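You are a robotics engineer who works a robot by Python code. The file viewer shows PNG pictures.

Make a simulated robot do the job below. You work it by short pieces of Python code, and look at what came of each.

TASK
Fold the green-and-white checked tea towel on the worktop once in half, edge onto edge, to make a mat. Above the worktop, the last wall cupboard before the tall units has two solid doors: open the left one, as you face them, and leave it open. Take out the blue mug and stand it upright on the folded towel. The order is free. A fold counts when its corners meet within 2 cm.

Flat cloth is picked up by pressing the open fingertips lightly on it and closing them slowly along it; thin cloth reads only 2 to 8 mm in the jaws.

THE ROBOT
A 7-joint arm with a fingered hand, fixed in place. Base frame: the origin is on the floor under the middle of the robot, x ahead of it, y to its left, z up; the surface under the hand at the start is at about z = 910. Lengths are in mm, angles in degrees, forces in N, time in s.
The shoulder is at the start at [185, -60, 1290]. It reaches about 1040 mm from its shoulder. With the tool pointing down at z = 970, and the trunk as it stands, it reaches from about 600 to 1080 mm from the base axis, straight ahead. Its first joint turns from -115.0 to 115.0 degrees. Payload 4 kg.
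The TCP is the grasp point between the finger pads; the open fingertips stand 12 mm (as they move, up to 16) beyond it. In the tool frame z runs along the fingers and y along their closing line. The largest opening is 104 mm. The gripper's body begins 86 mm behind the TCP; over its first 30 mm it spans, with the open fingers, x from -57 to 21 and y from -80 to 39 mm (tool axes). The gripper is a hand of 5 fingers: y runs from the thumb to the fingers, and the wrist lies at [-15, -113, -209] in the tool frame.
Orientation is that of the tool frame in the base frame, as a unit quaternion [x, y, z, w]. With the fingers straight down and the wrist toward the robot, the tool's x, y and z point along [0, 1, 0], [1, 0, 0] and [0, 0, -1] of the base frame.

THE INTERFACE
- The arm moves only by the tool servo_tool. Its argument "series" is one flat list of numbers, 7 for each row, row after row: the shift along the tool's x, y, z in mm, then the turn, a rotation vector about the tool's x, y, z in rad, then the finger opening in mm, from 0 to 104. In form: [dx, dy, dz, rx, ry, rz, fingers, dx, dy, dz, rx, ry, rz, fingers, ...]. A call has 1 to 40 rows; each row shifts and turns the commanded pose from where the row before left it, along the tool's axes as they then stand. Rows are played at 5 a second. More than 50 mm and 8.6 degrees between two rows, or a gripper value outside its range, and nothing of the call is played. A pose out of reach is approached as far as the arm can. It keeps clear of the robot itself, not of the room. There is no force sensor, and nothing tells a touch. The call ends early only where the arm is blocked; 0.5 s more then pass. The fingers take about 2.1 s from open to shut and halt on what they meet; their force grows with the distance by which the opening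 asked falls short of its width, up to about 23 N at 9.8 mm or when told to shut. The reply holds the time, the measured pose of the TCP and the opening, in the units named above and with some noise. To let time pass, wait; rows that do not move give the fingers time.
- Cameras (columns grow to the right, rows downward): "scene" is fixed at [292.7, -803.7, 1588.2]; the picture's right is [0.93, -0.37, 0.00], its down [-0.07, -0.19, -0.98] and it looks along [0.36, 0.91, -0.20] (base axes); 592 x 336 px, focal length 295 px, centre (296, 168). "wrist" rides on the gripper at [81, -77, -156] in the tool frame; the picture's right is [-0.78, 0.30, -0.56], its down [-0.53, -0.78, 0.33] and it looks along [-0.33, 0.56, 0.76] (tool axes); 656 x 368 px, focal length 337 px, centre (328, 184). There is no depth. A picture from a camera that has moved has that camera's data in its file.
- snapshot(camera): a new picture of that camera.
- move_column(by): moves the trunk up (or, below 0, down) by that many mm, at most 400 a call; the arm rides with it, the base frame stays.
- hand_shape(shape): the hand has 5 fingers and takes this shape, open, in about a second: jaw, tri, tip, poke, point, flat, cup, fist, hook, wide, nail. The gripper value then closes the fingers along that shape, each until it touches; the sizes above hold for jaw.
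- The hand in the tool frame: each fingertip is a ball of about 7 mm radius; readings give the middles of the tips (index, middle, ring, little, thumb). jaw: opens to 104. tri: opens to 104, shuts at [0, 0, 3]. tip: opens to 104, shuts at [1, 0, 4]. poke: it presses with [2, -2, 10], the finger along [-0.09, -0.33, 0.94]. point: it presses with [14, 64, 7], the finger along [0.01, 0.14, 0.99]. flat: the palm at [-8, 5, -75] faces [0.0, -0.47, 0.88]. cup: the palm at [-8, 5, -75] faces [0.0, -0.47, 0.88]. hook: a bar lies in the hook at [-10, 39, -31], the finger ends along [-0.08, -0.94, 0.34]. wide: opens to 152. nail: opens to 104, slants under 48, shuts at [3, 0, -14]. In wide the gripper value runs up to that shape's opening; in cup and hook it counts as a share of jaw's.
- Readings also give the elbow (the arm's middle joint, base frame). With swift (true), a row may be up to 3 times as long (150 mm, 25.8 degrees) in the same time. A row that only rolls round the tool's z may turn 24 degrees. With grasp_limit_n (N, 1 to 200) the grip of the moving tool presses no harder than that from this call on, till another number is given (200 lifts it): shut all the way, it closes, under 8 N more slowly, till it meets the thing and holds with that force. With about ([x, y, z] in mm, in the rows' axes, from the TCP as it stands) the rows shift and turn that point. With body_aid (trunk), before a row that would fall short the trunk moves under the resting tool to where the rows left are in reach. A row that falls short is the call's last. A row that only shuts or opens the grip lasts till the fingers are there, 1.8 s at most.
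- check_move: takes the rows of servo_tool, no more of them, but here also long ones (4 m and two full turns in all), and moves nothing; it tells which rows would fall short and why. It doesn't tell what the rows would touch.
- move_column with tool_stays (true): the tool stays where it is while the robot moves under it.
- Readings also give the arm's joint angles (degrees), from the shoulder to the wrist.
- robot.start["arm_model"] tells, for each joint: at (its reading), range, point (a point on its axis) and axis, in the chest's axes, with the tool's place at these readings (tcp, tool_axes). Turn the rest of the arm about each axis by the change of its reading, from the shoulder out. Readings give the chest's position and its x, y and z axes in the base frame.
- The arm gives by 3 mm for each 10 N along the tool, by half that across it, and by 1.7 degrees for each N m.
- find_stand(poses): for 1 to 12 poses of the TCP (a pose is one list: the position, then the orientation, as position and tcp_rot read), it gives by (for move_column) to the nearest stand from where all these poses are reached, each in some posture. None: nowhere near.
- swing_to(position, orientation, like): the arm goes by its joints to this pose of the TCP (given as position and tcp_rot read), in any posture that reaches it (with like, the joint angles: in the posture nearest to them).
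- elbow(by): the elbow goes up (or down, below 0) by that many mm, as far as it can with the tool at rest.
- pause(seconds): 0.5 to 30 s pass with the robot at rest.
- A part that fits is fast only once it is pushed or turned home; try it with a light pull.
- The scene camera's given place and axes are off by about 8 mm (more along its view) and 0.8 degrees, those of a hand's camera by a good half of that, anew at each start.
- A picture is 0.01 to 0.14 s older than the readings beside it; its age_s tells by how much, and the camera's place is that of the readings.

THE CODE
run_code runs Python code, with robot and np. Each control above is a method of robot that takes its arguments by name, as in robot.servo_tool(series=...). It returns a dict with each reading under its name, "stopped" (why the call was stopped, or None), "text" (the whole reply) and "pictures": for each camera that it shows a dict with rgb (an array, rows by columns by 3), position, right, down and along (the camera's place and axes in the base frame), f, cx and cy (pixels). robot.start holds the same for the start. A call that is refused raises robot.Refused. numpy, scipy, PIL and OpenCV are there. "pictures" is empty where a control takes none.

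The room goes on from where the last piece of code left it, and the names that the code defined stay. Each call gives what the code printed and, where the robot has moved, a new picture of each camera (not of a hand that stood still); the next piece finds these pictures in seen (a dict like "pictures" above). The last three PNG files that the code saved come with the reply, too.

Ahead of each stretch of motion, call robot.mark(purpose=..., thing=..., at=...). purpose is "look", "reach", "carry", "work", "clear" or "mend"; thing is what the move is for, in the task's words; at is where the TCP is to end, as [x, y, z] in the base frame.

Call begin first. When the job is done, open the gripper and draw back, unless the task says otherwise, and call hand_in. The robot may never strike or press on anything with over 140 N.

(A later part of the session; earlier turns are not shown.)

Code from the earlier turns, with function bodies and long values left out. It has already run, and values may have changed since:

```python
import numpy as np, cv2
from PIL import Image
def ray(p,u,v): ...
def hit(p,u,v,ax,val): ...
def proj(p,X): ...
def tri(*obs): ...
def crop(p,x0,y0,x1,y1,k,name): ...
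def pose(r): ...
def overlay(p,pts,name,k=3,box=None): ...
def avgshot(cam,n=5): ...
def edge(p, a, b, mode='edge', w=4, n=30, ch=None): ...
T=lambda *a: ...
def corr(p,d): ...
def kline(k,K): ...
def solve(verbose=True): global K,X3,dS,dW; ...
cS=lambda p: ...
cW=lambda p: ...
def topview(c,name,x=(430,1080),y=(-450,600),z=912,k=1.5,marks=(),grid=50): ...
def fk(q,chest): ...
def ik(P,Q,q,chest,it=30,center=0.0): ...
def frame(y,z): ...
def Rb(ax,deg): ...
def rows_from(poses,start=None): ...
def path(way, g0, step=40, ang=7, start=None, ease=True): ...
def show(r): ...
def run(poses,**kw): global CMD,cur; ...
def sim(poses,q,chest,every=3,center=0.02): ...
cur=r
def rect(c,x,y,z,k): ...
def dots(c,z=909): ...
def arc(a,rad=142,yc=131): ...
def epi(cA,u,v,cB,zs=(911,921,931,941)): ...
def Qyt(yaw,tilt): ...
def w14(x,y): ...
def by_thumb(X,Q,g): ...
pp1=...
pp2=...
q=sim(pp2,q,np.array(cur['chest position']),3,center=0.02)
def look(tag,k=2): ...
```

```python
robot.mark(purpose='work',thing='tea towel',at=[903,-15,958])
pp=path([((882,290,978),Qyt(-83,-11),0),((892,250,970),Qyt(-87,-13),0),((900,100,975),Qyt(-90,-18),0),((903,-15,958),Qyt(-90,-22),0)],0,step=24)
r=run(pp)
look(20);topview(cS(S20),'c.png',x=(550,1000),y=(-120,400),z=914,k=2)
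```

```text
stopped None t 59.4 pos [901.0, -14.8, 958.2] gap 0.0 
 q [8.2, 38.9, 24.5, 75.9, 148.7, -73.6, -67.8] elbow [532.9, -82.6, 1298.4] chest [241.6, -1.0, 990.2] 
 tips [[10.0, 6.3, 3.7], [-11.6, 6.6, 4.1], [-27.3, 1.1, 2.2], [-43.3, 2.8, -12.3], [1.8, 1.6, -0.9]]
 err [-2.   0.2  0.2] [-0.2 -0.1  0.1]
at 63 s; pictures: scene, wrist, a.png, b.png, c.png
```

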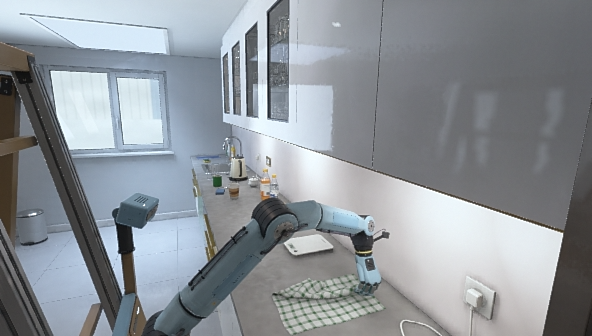

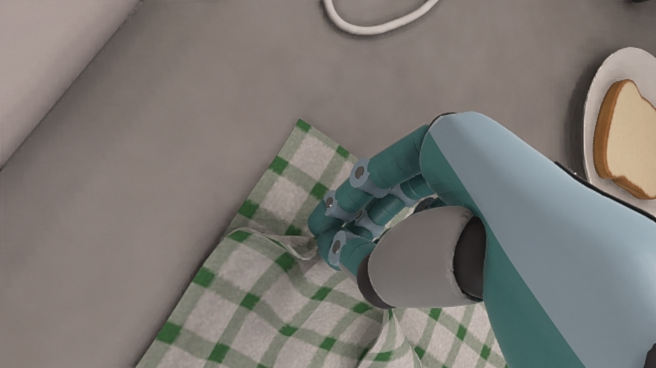

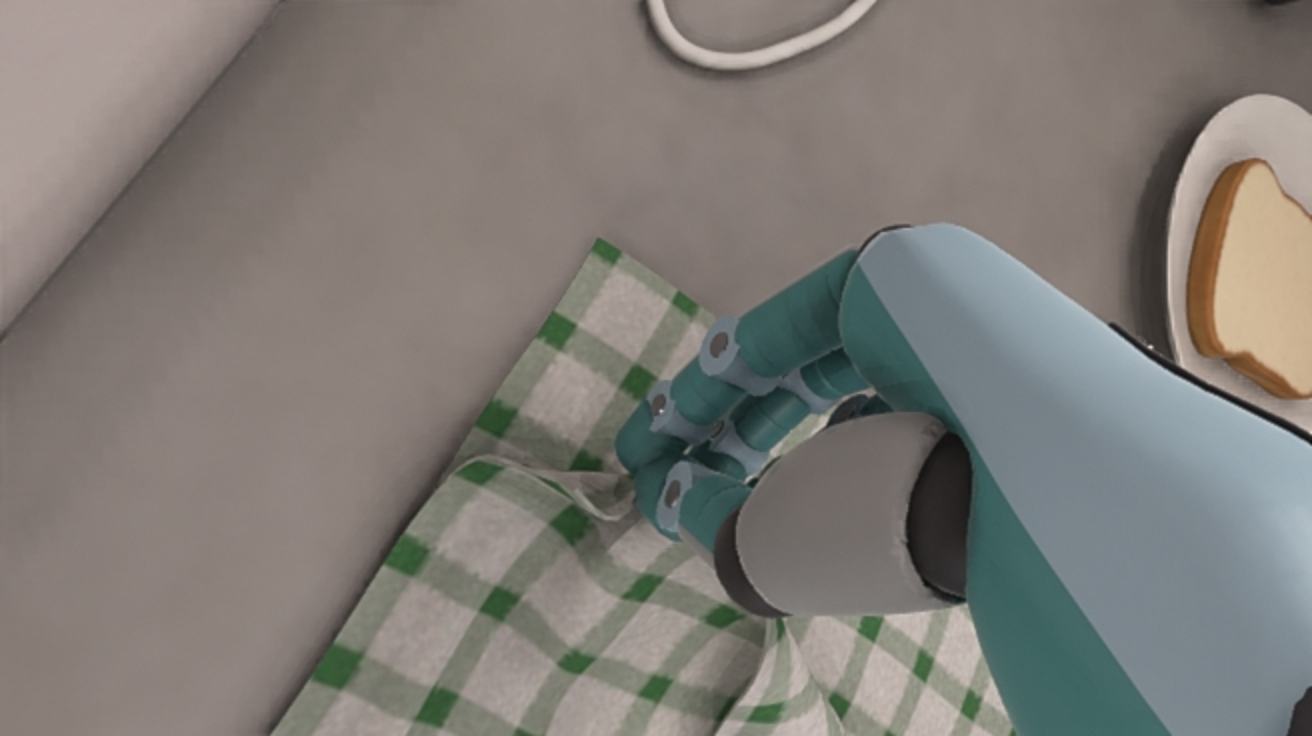

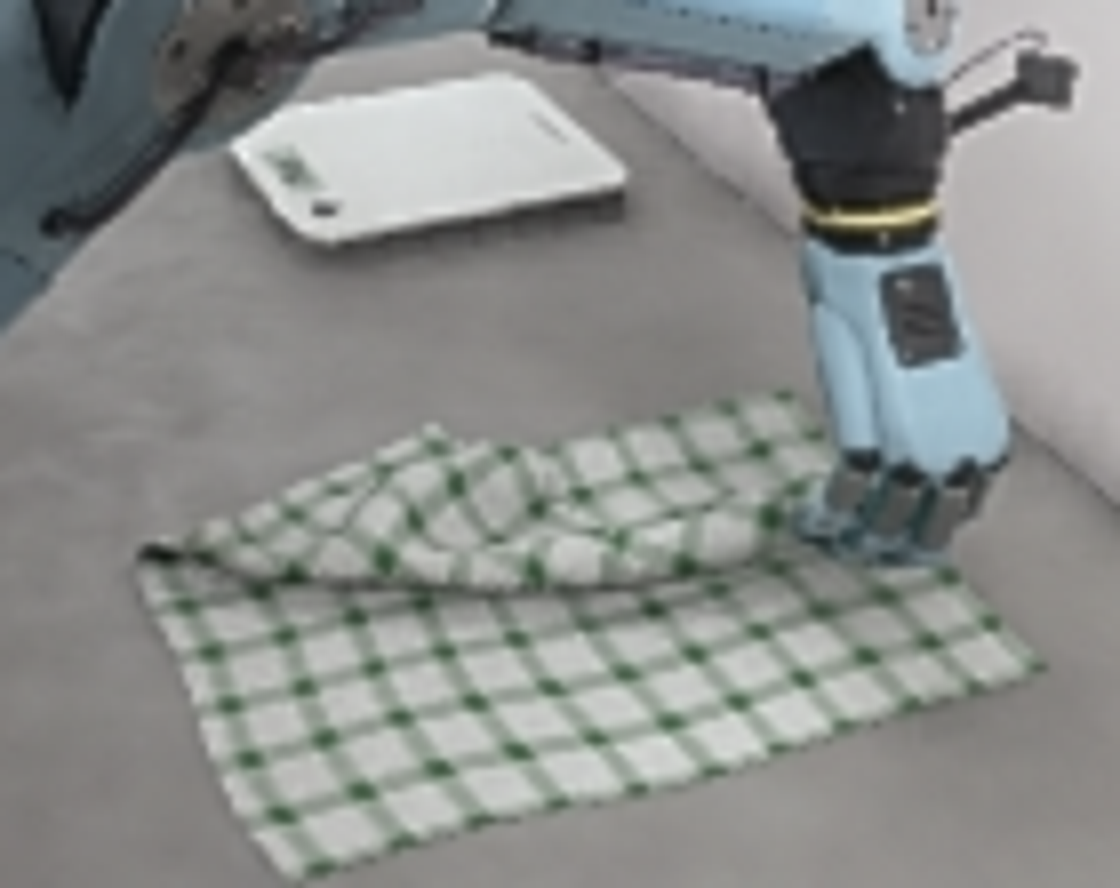

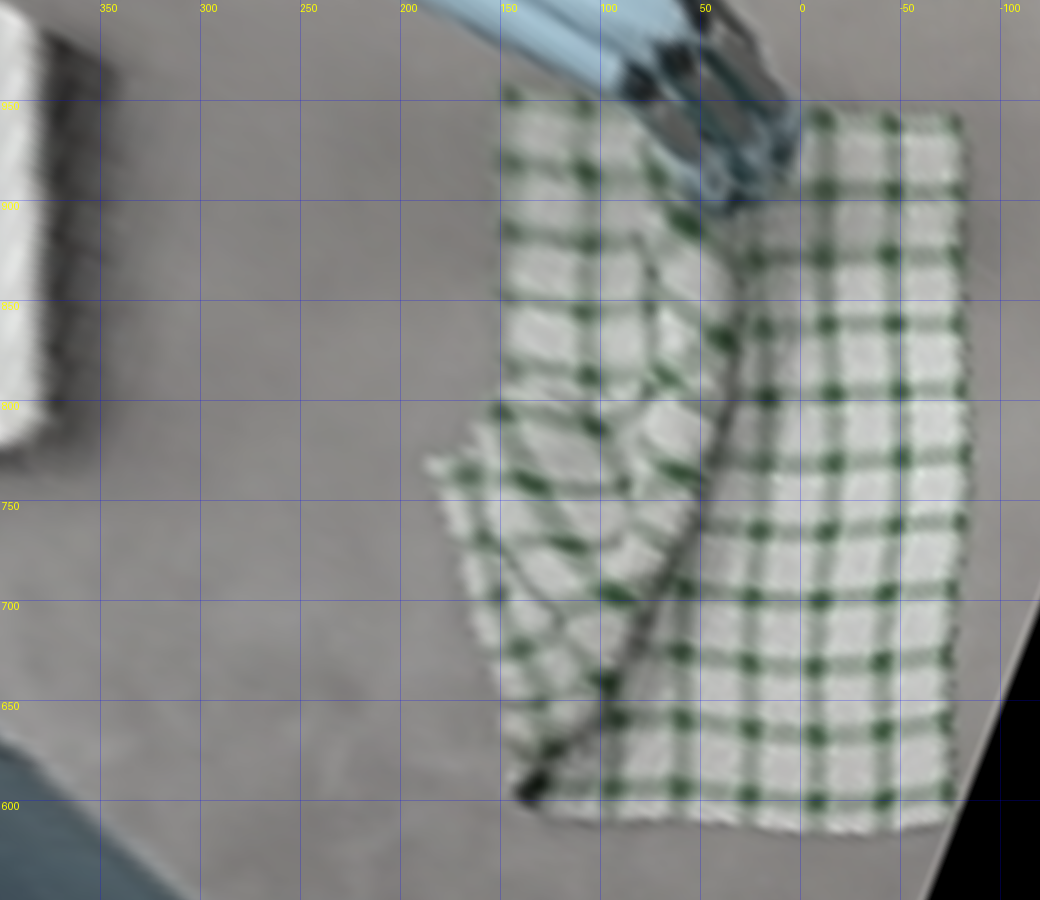

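```python
crop(W20,190,190,410,368,6,'a.png');topview(cW(W20),'c.png',x=(780,1000),y=(-120,120),z=913,k=4)
print(hit(cW(W20),598/2,237/2,2,911))
```

```text
[945.9 -78.  911. ]
at 63 s; pictures: a.png, c.png
```

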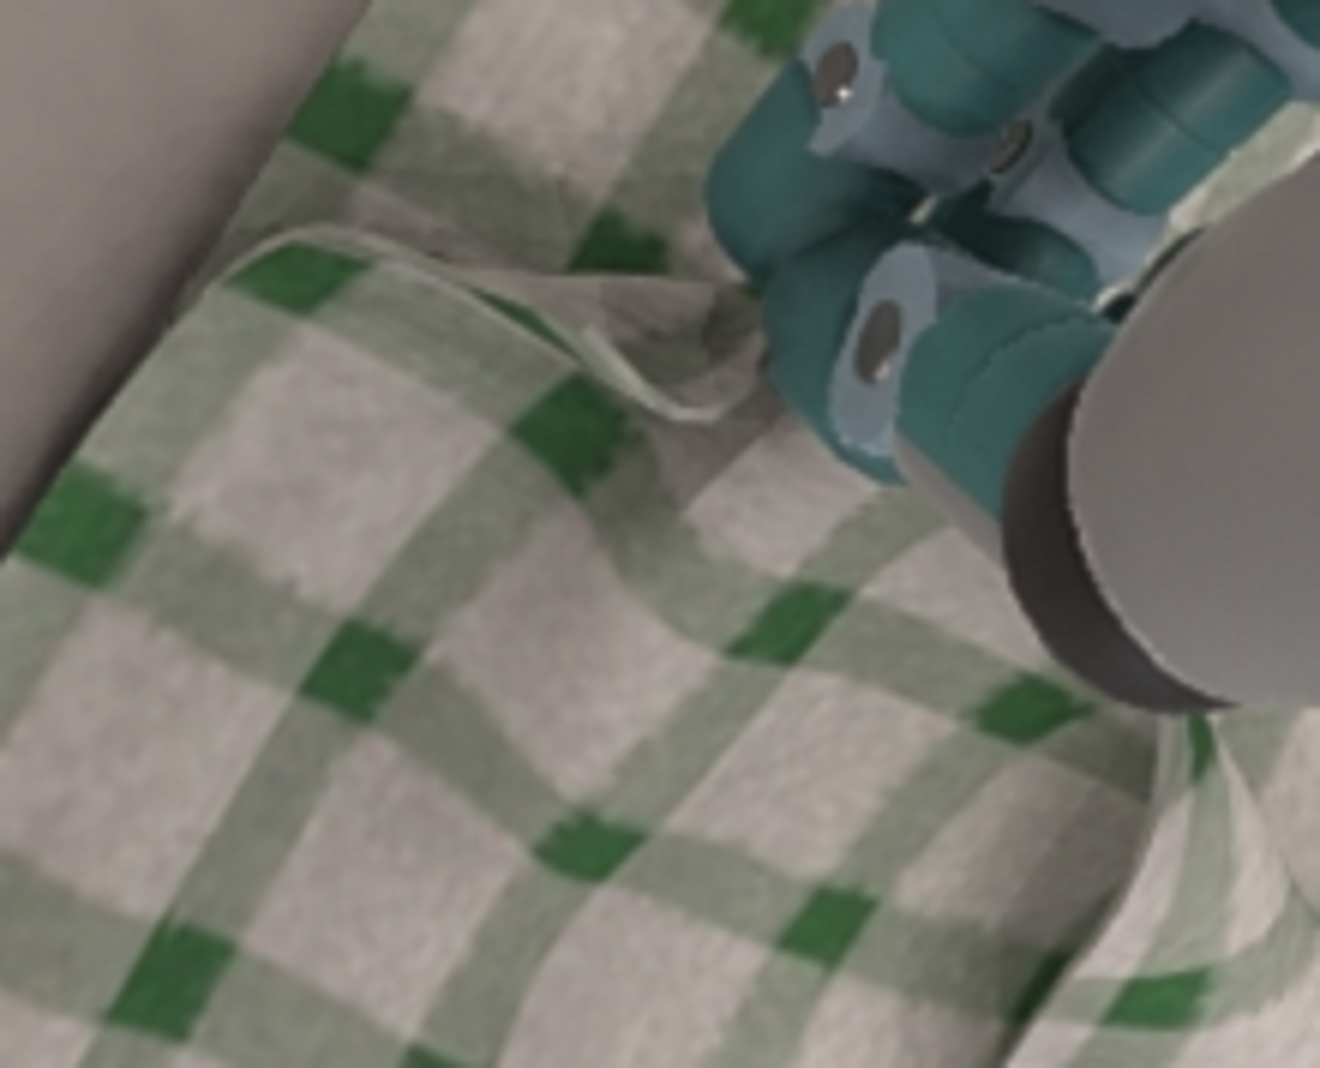

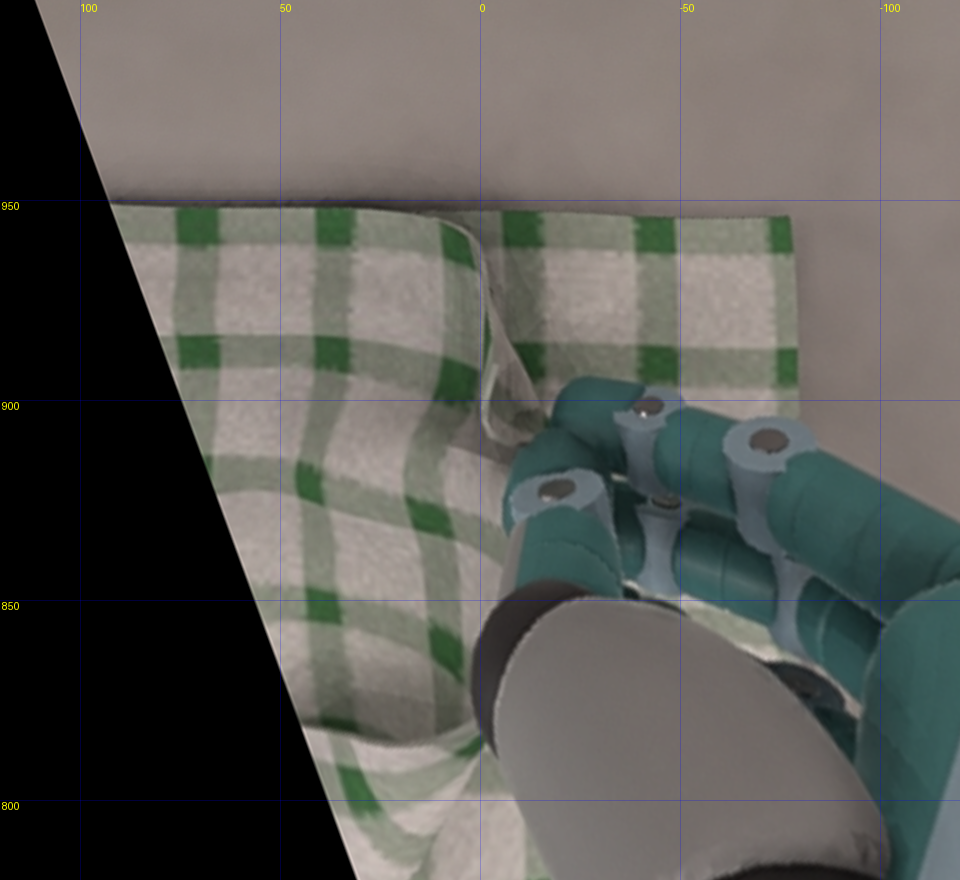

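```python
robot.mark(purpose='work',thing='tea towel',at=[904,-68,929])
Qe=Qyt(-90,-22)
r=run([((904,-28,953),Qe,0),((904,-44,945),Qe,0),((904,-58,937),Qe,0),((904,-65,931),Qe,0),((904,-68,929),Qe,0)])
W21=avgshot('wrist',2);crop(W21,170,130,410,368,5,'a.png');topview(cW(W21),'c.png',x=(780,1000),y=(-120,120),z=913,k=4)
```

```text
stopped None t 65.5 pos [903.8, -65.7, 928.5] gap 0.0 
 q [11.8, 39.9, 22.4, 78.4, 148.3, -68.8, -71.1] elbow [537.3, -105.3, 1290.9] chest [240.3, -0.2, 988.8] 
 tips [[10.0, 6.3, 3.7], [-11.6, 6.6, 4.1], [-27.3, 1.1, 2.2], [-43.3, 2.8, -12.3], [1.8, 1.6, -0.9]]
 err [-0.2  2.3 -0.5] [-0.2 -0.   0.2]
at 66 s; pictures: scene, wrist, a.png, c.png
```

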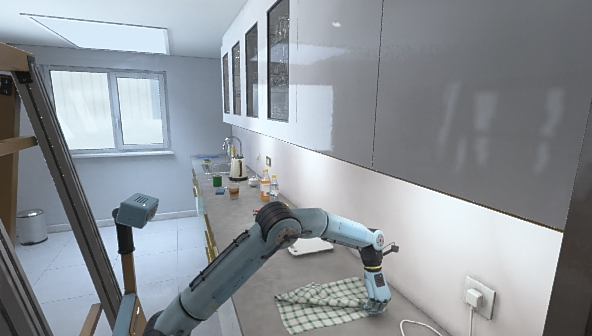

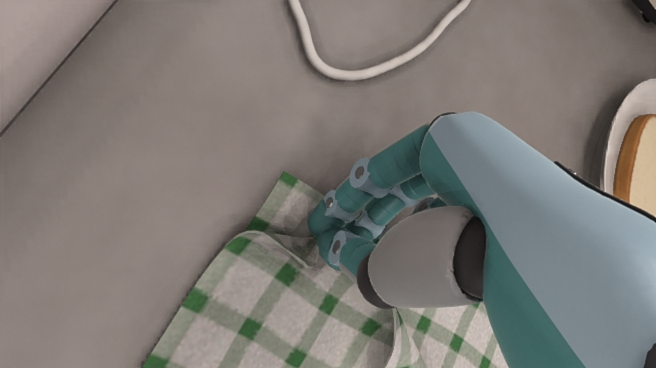

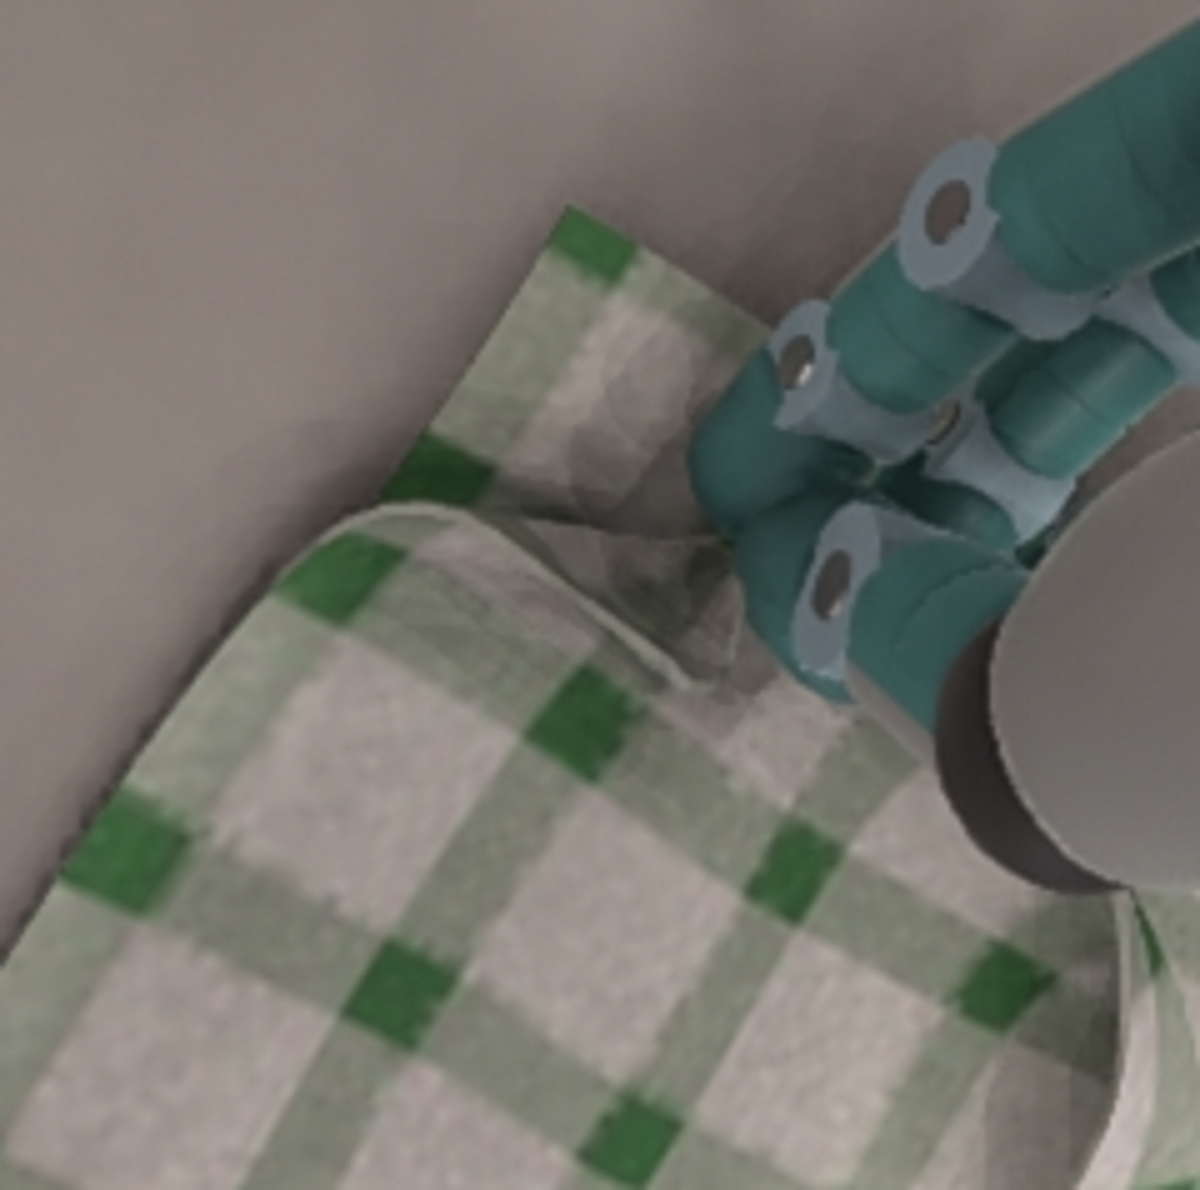

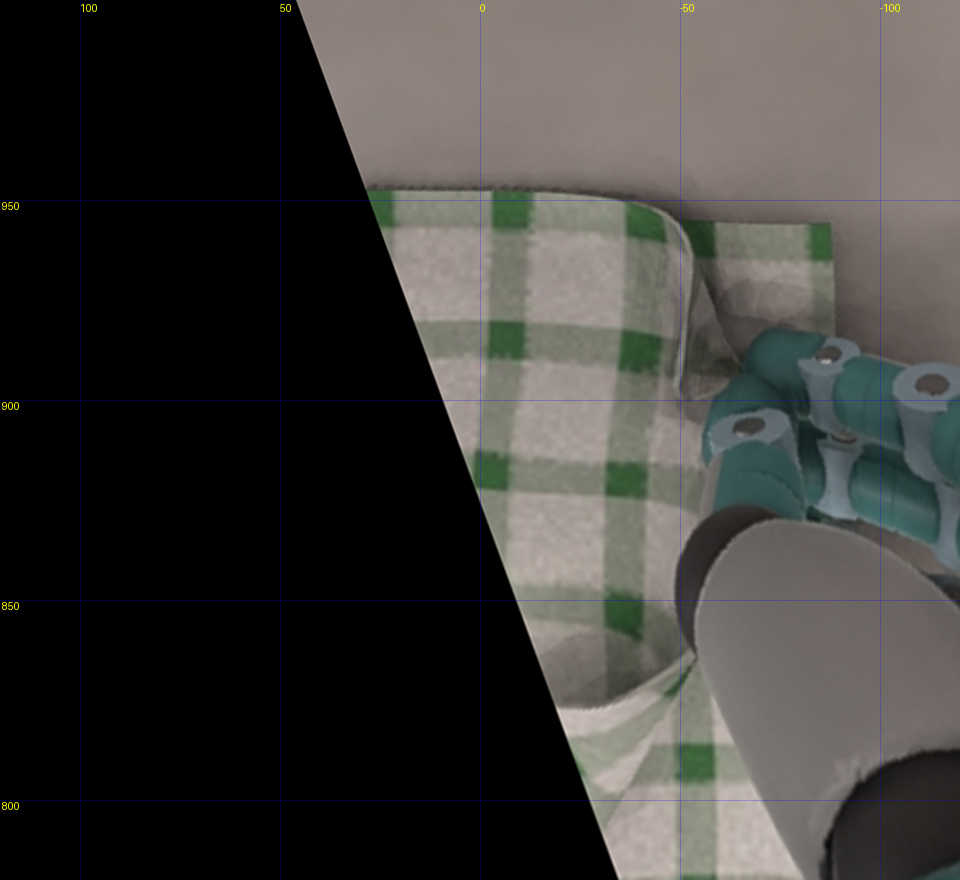

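```python
robot.mark(purpose='clear',thing='tea towel',at=[900,-95,985])
r=run([((903,-69,930),Qe,8),((903,-73,932),Qe,16),((904,-82,933),Qe,22),((905,-94,936),Qe,22),((905,-104,946),Qe,26),((903,-104,965),Qyt(-90,-18),30),((900,-95,985),Qyt(-88,-13),34)])
W22,S22=look(22);topview(cW(W22),'c.png',x=(780,1000),y=(-120,120),z=913,k=4)
```

```text
stopped None t 67.9 pos [899.1, -94.1, 983.1] gap 31.5 
 q [10.2, 36.7, 21.1, 75.8, 142.3, -75.7, -73.0] elbow [517.3, -97.5, 1308.3] chest [240.3, -0.2, 988.8] 
 tips [[6.3, 23.9, 4.5], [-11.2, 23.1, 4.2], [-27.6, 23.5, 0.1], [-42.7, 26.0, -12.4], [0.4, -24.4, 2.8]]
 err [-0.9  0.9 -1.9] [-0.   0.1 -0.1]
at 68 s; pictures: scene, wrist, a.png, b.png, c.png
```

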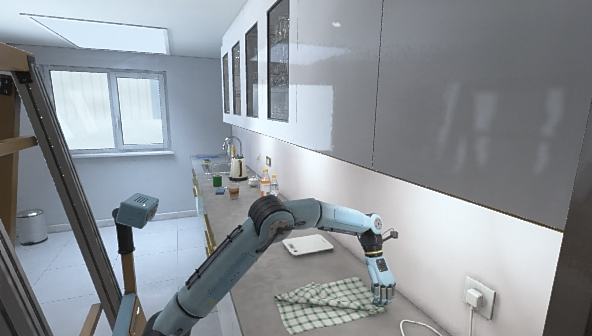

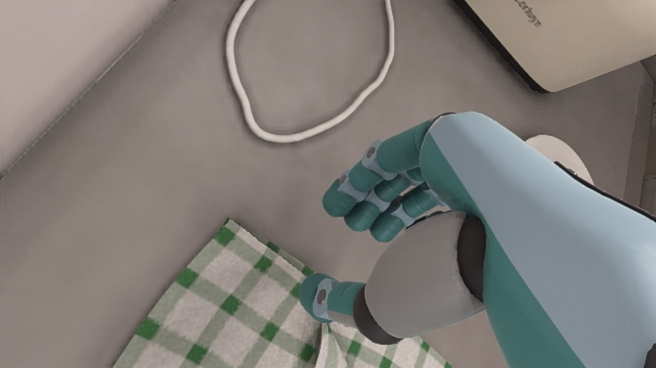

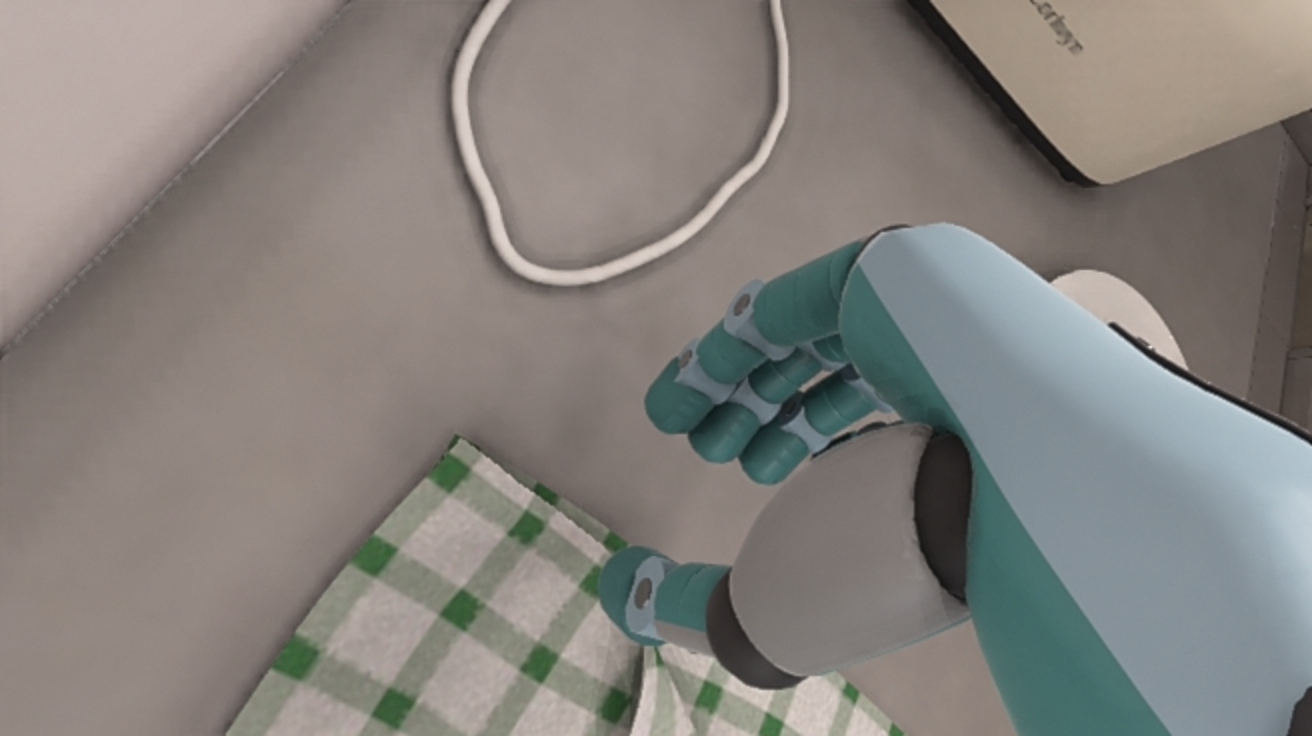

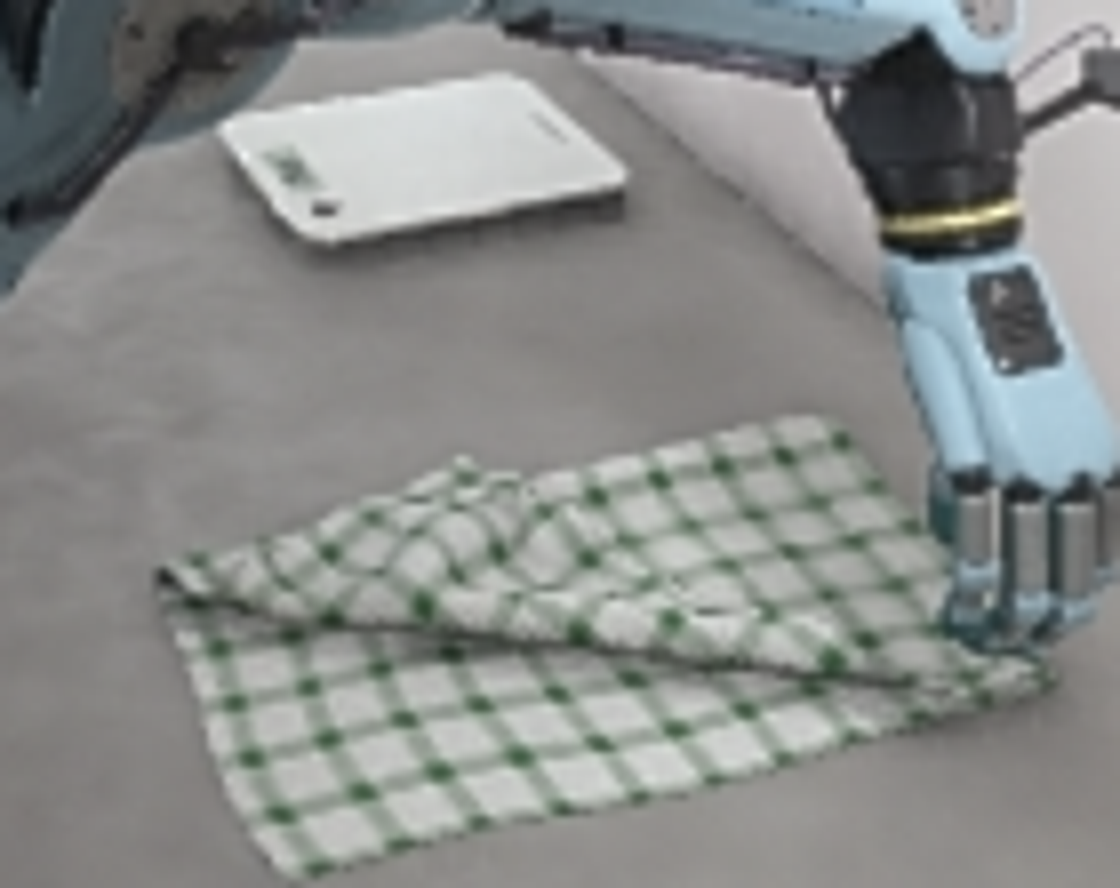

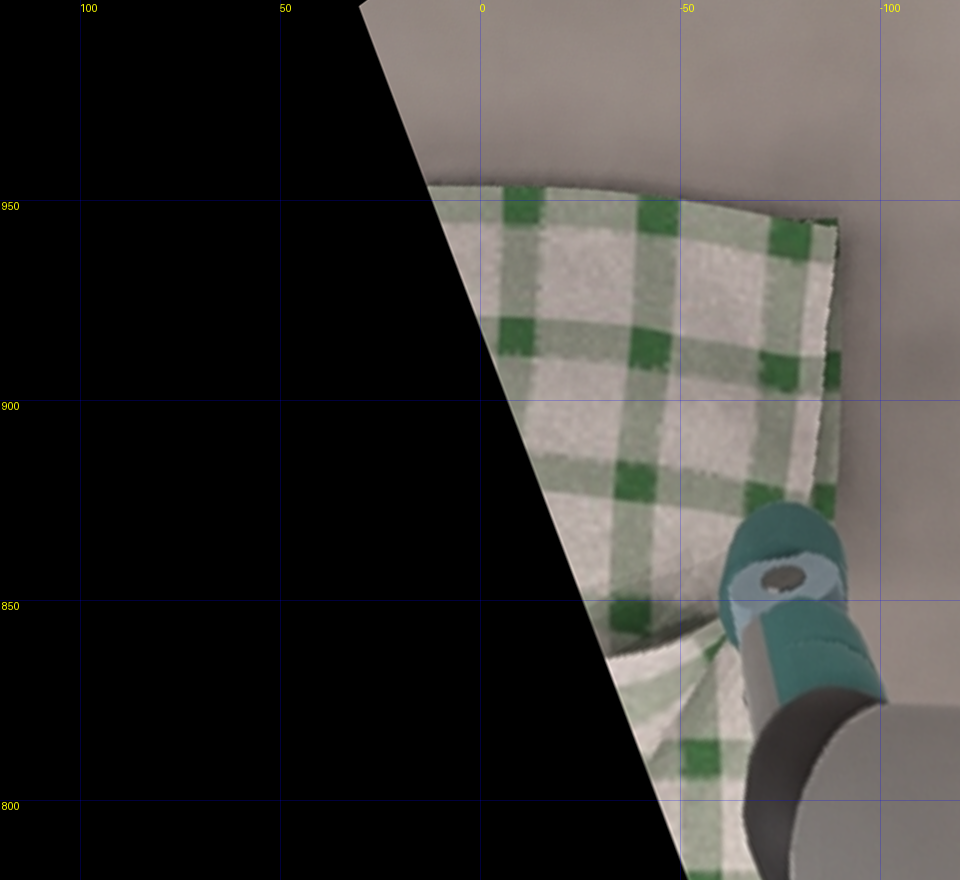

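```python
topview(cS(S22),'c.png',x=(550,1000),y=(-120,250),z=914,k=2.5)
ppA=path([((850,20,1020),Qyt(-90,-3),36),((790,150,1020),Qyt(-90,10),38),((778,172,990),Qyt(-90,15),38)],34,step=40)
q=sim(ppA,cur['joint angles'],np.array(cur['chest position']),2)
pp2=path([((775,150,935),Qyt(-90,22),30),((720,130,1020),Qyt(-95,5),0),((660,20,1020),Qyt(-100,-10),0),((625,-62,930),Qyt(-100,-22),0)],38,step=40,start=ppA[-1][:2])
q=sim(pp2,q,np.array(cur['chest position']),2)
print(robot.check_move(series=rows_from(ppA+pp2))['text'])
```

```text
0 [893. -78. 993.] q [  8.  36.  21.  76. 141. -77. -71.] err 0 0 elb [ 517.  -87. 1311.] wr [ 876.   -9. 1220.]
2 [ 863.  -10. 1017.] q [  0.  33.  22.  78. 138. -84. -62.] err 0 0 elb [ 503.  -47. 1323.] wr [ 847.   83. 1236.]
4 [ 831.   62. 1020.] q [ -9.  34.  22.  79. 136. -92. -53.] err 0 0 elb [ 500.   -6. 1322.] wr [ 816.  179. 1227.]
6 [ 798.  133. 1020.] q [ -18.   36.   22.   77.  134. -101.  -46.] err 0 0 elb [ 502.   42. 1309.] wr [ 783.  275. 1212.]
8 [778. 172. 990.] q [ -25.   41.   21.   76.  131. -105.  -40.] err 0 0 elb [ 511.   81. 1285.] wr [ 763.  336. 1163.]
0 [778. 167. 972.] q [ -25.   42.   20.   78.  131. -104.  -39.] err 0 0 elb [ 516.   84. 1279.] wr [ 763.  335. 1141.]
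2 [766. 144. 951.] q [ -24.   41.   19.   84.  131. -101.  -35.] err 0 0 elb [ 515.   76. 1284.] wr [ 755.  315. 1117.]
4 [ 730.  135. 1014.] q [-19.  30.  22.  89. 139. -99. -37.] err 0 0 elb [ 465.   35. 1338.] wr [ 725.  276. 1206.]
6 [ 689.   84. 1020.] q [-10.  19.  24. 102. 147. -87. -39.] err 0 0 elb [ 404.  -14. 1379.] wr [ 687.  190. 1233.]
8 [ 659.   17. 1020.] q [ -0.   9.  22. 112. 154. -76. -47.] err 0 0 elb [ 341.  -45. 1403.] wr [ 657.   92. 1246.]
10 [635. -35. 977.] q [  7.   5.  18. 123. 158. -62. -56.] err 0 0 elb [ 313.  -57. 1409.] wr [ 628.   12. 1211.]
12 [625. -62. 930.] q [ 11.   6.  16. 130. 159. -51. -60.] err 0 0 elb [ 324.  -66. 1407.] wr [ 615.  -33. 1167.]
every row is in reach
fingertips at the last pose, as now bent (base frame): [[627.0, -83.0, 916.0], [611.0, -80.0, 916.0], [594.0, -78.0, 920.0], [578.0, -82.0, 931.0], [629.0, -38.0, 935.0]]
at 68 s; pictures: scene, wrist, c.png
```

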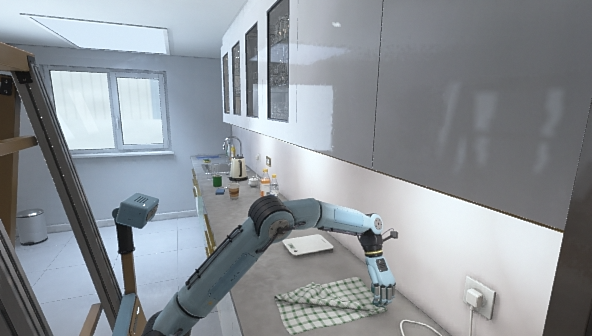

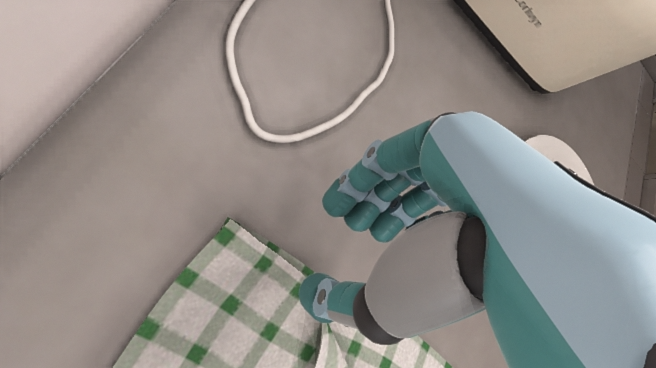

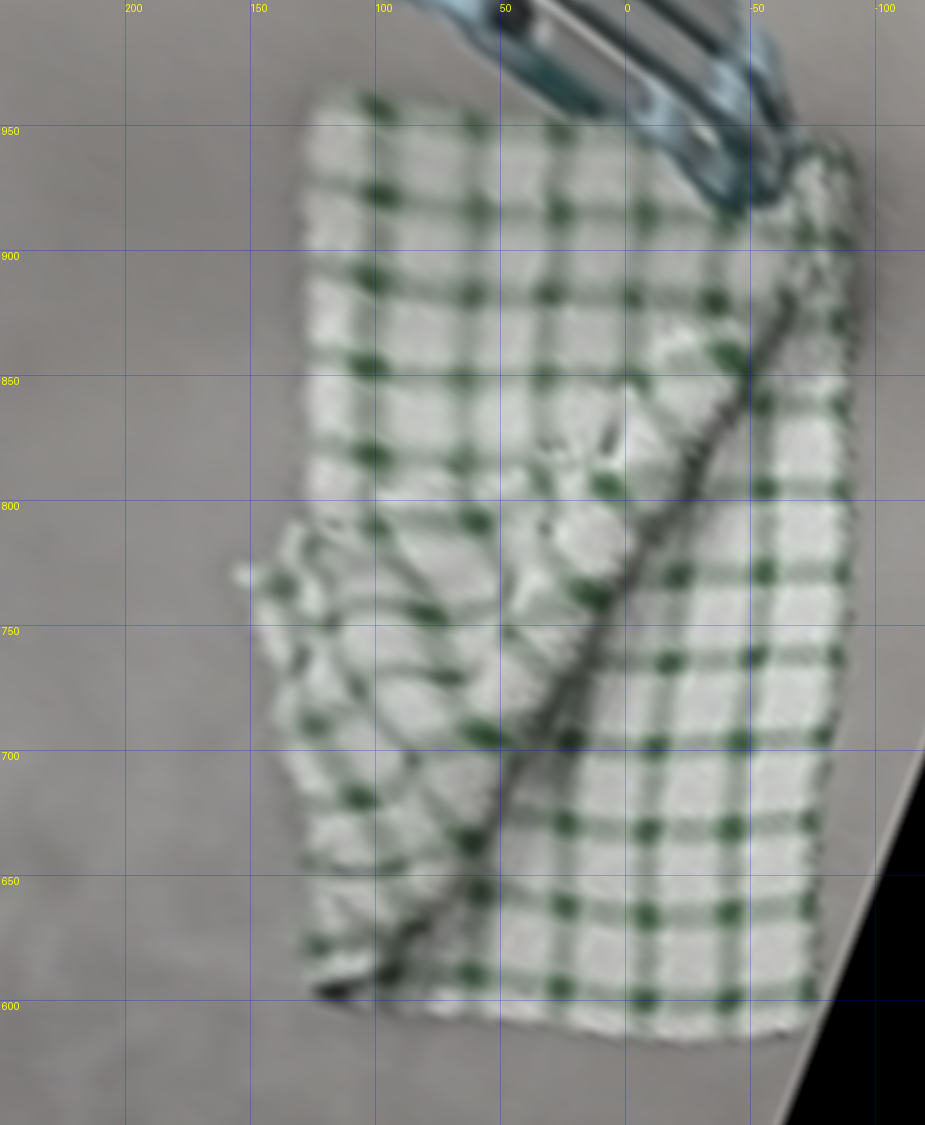

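```python
robot.mark(purpose='reach',thing='tea towel corner',at=[778,172,990])
r=run(ppA)
W23,S23=look(23,3);topview(cW(W23),'c.png',x=(580,980),y=(-120,250),z=916,k=2.5)
```

```text
stopped None t 70.8 pos [778.2, 173.2, 989.9] gap 35.8 
 q [-25.4, 40.5, 19.8, 76.8, 132.0, -104.9, -40.1] elbow [509.2, 80.9, 1288.2] chest [242.0, -0.5, 989.8] 
 tips [[5.7, 25.4, 4.8], [-11.5, 25.7, 3.7], [-28.4, 25.8, 0.6], [-42.0, 27.3, -11.6], [0.4, -27.7, 3.1]]
 err [ 0.2  1.2 -0.1] [0.2 0.  0.1]
at 71 s; pictures: scene, wrist, a.png, b.png, c.png
```

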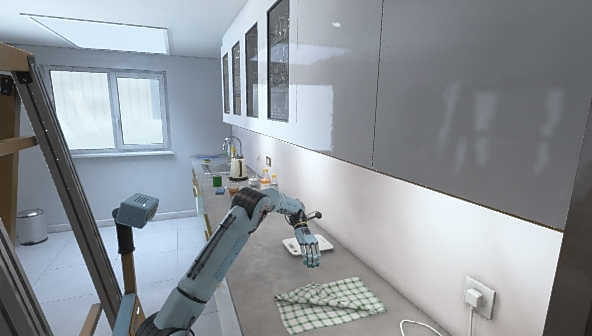

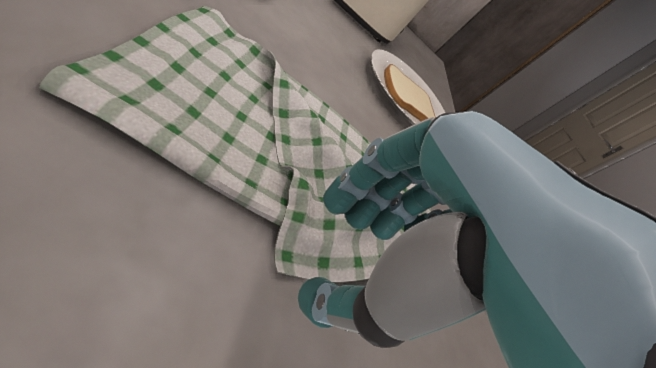

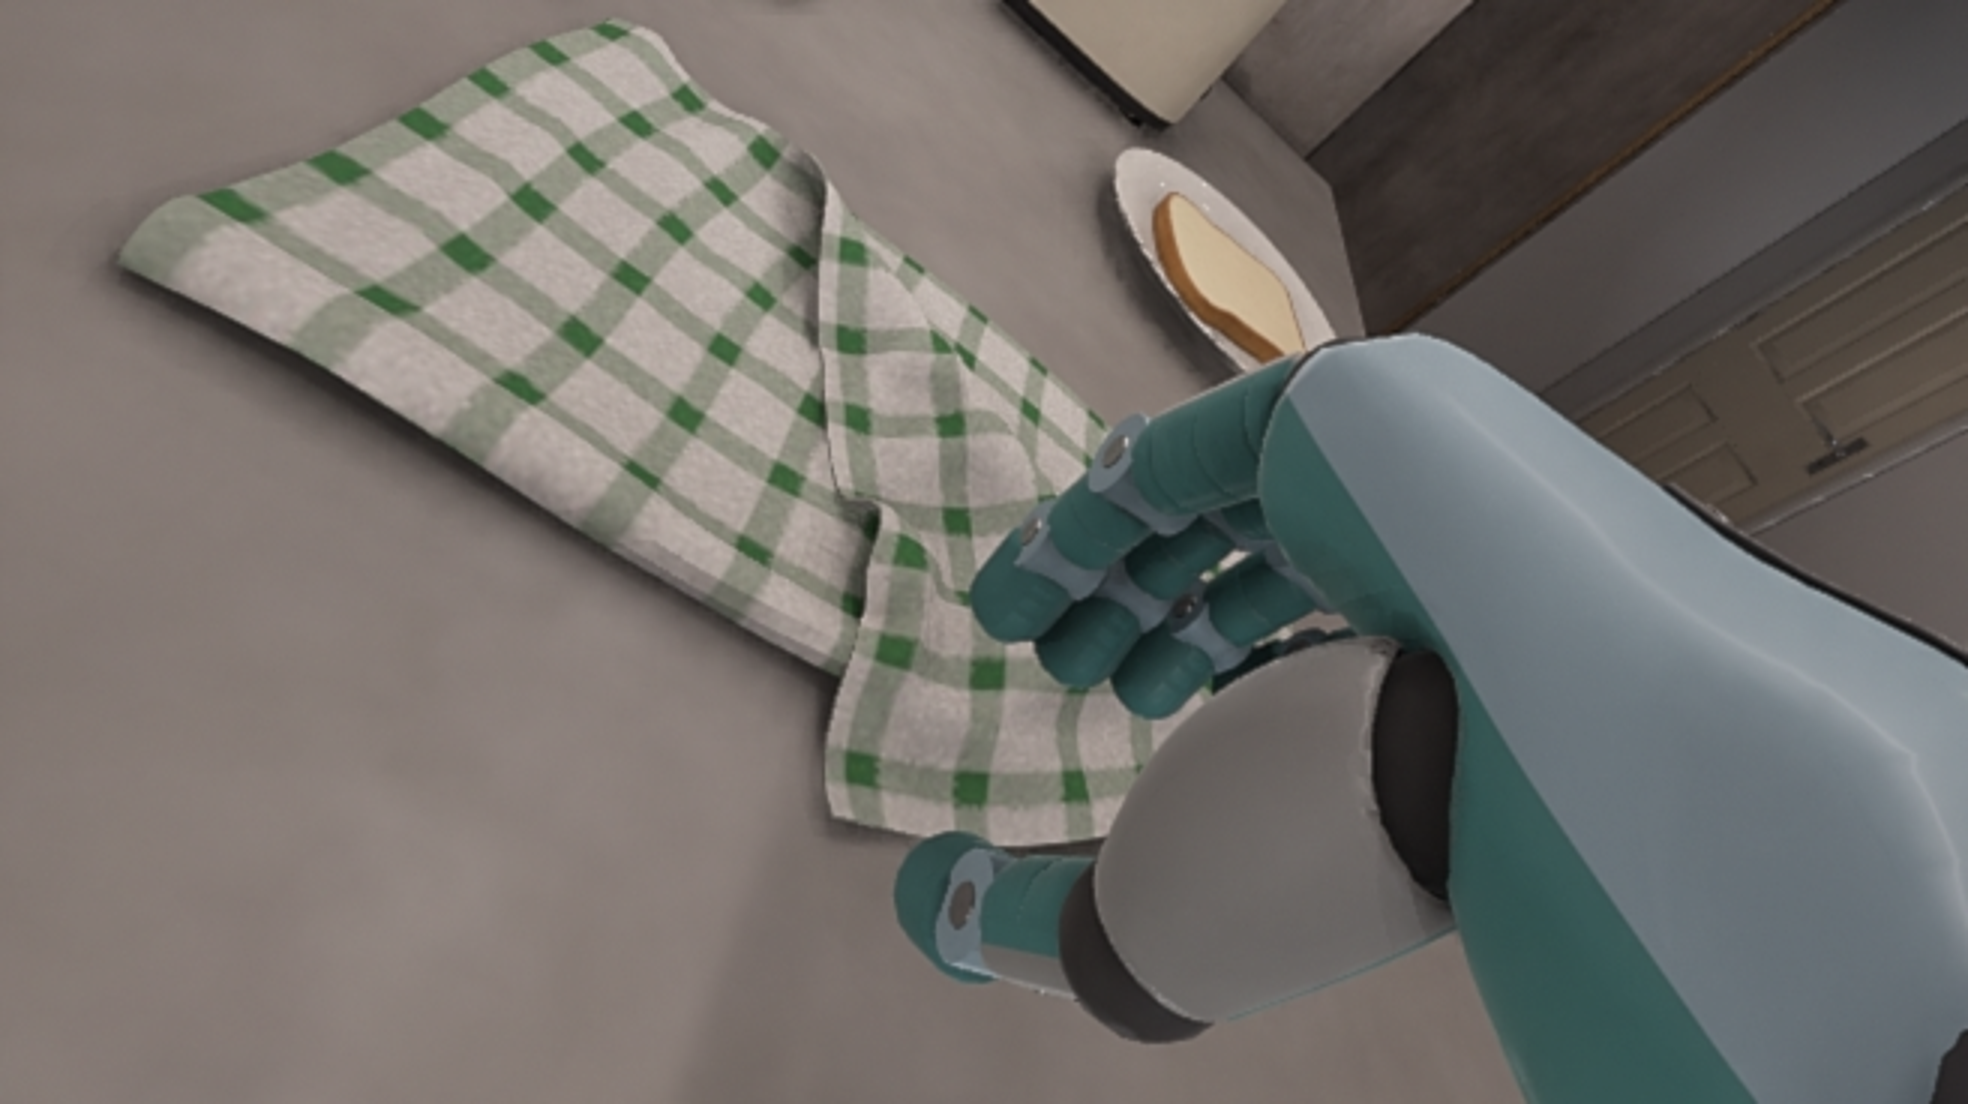

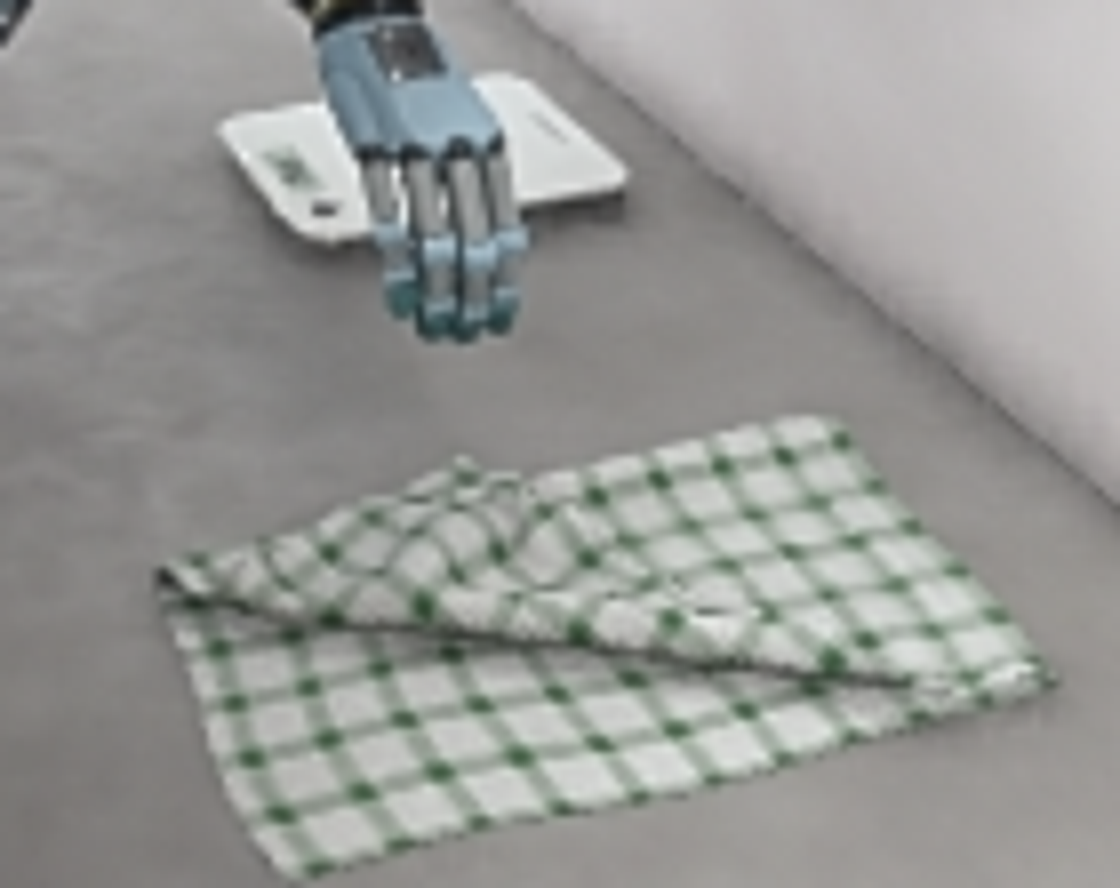

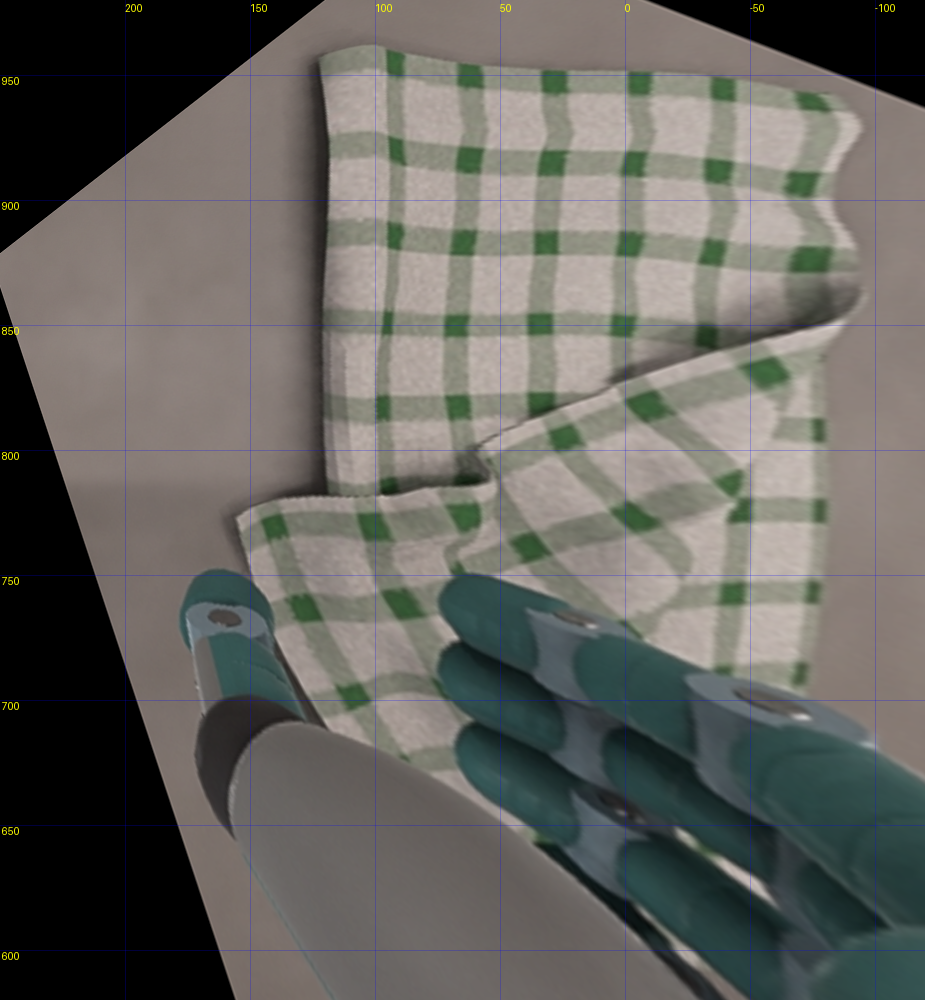

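```python
a=cW(W23);b=cS(S23)
crop(S23,285,270,335,305,24,'b.png');crop(W23,250,160,400,300,8,'a.png')
for nm,uv in {'A':(832,815),'c11':(861,769),'c21':(971,787),'c31':(1074,786),'c12':(894,651),'c22':(987,673),'c13':(908,552),'ne2':(968,836),'ne3':(1080,840)}.items():
    print(nm,[(z,X,((p-(285,270))*24).round()) for z,X,p in epi(a,uv[0]/3,uv[1]/3,b,(911,921,931))])
```

```text
A [(911, array([771., 152., 911.]), array([674., 314.])), (921, array([775., 159., 921.]), array([682., 234.])), (931, array([780., 165., 931.]), array([690., 155.]))]
c11 [(911, array([767., 137., 911.]), array([693., 372.])), (921, array([772., 144., 921.]), array([700., 287.])), (931, array([776., 151., 931.]), array([708., 204.]))]
c21 [(911, array([734., 124., 911.]), array([538., 459.])), (921, array([740., 132., 921.]), array([554., 368.])), (931, array([746., 140., 931.]), array([570., 279.]))]
c31 [(911, array([698., 104., 911.]), array([381., 580.])), (921, array([706., 113., 921.]), array([406., 480.])), (931, array([714., 122., 931.]), array([431., 381.]))]
c12 [(911, array([768.,  96., 911.]), array([804., 512.])), (921, array([772., 105., 921.]), array([805., 417.])), (931, array([777., 115., 931.]), array([807., 324.]))]
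c22 [(911, array([736.,  84., 911.]), array([655., 602.])), (921, array([742.,  94., 921.]), array([666., 500.])), (931, array([748., 103., 931.]), array([675., 400.]))]
c13 [(911, array([772.,  58., 911.]), array([942., 646.])), (921, array([777.,  69., 921.]), array([935., 541.])), (931, array([781.,  80., 931.]), array([929., 438.]))]
ne2 [(911, array([732., 138., 911.]), array([490., 412.])), (921, array([738., 146., 921.]), array([509., 324.])), (931, array([744., 153., 931.]), array([527., 238.]))]
ne3 [(911, array([694., 121., 911.]), array([315., 526.])), (921, array([702., 129., 921.]), array([344., 430.])), (931, array([710., 137., 931.]), array([373., 335.]))]
at 71 s; pictures: b.png, a.png
```

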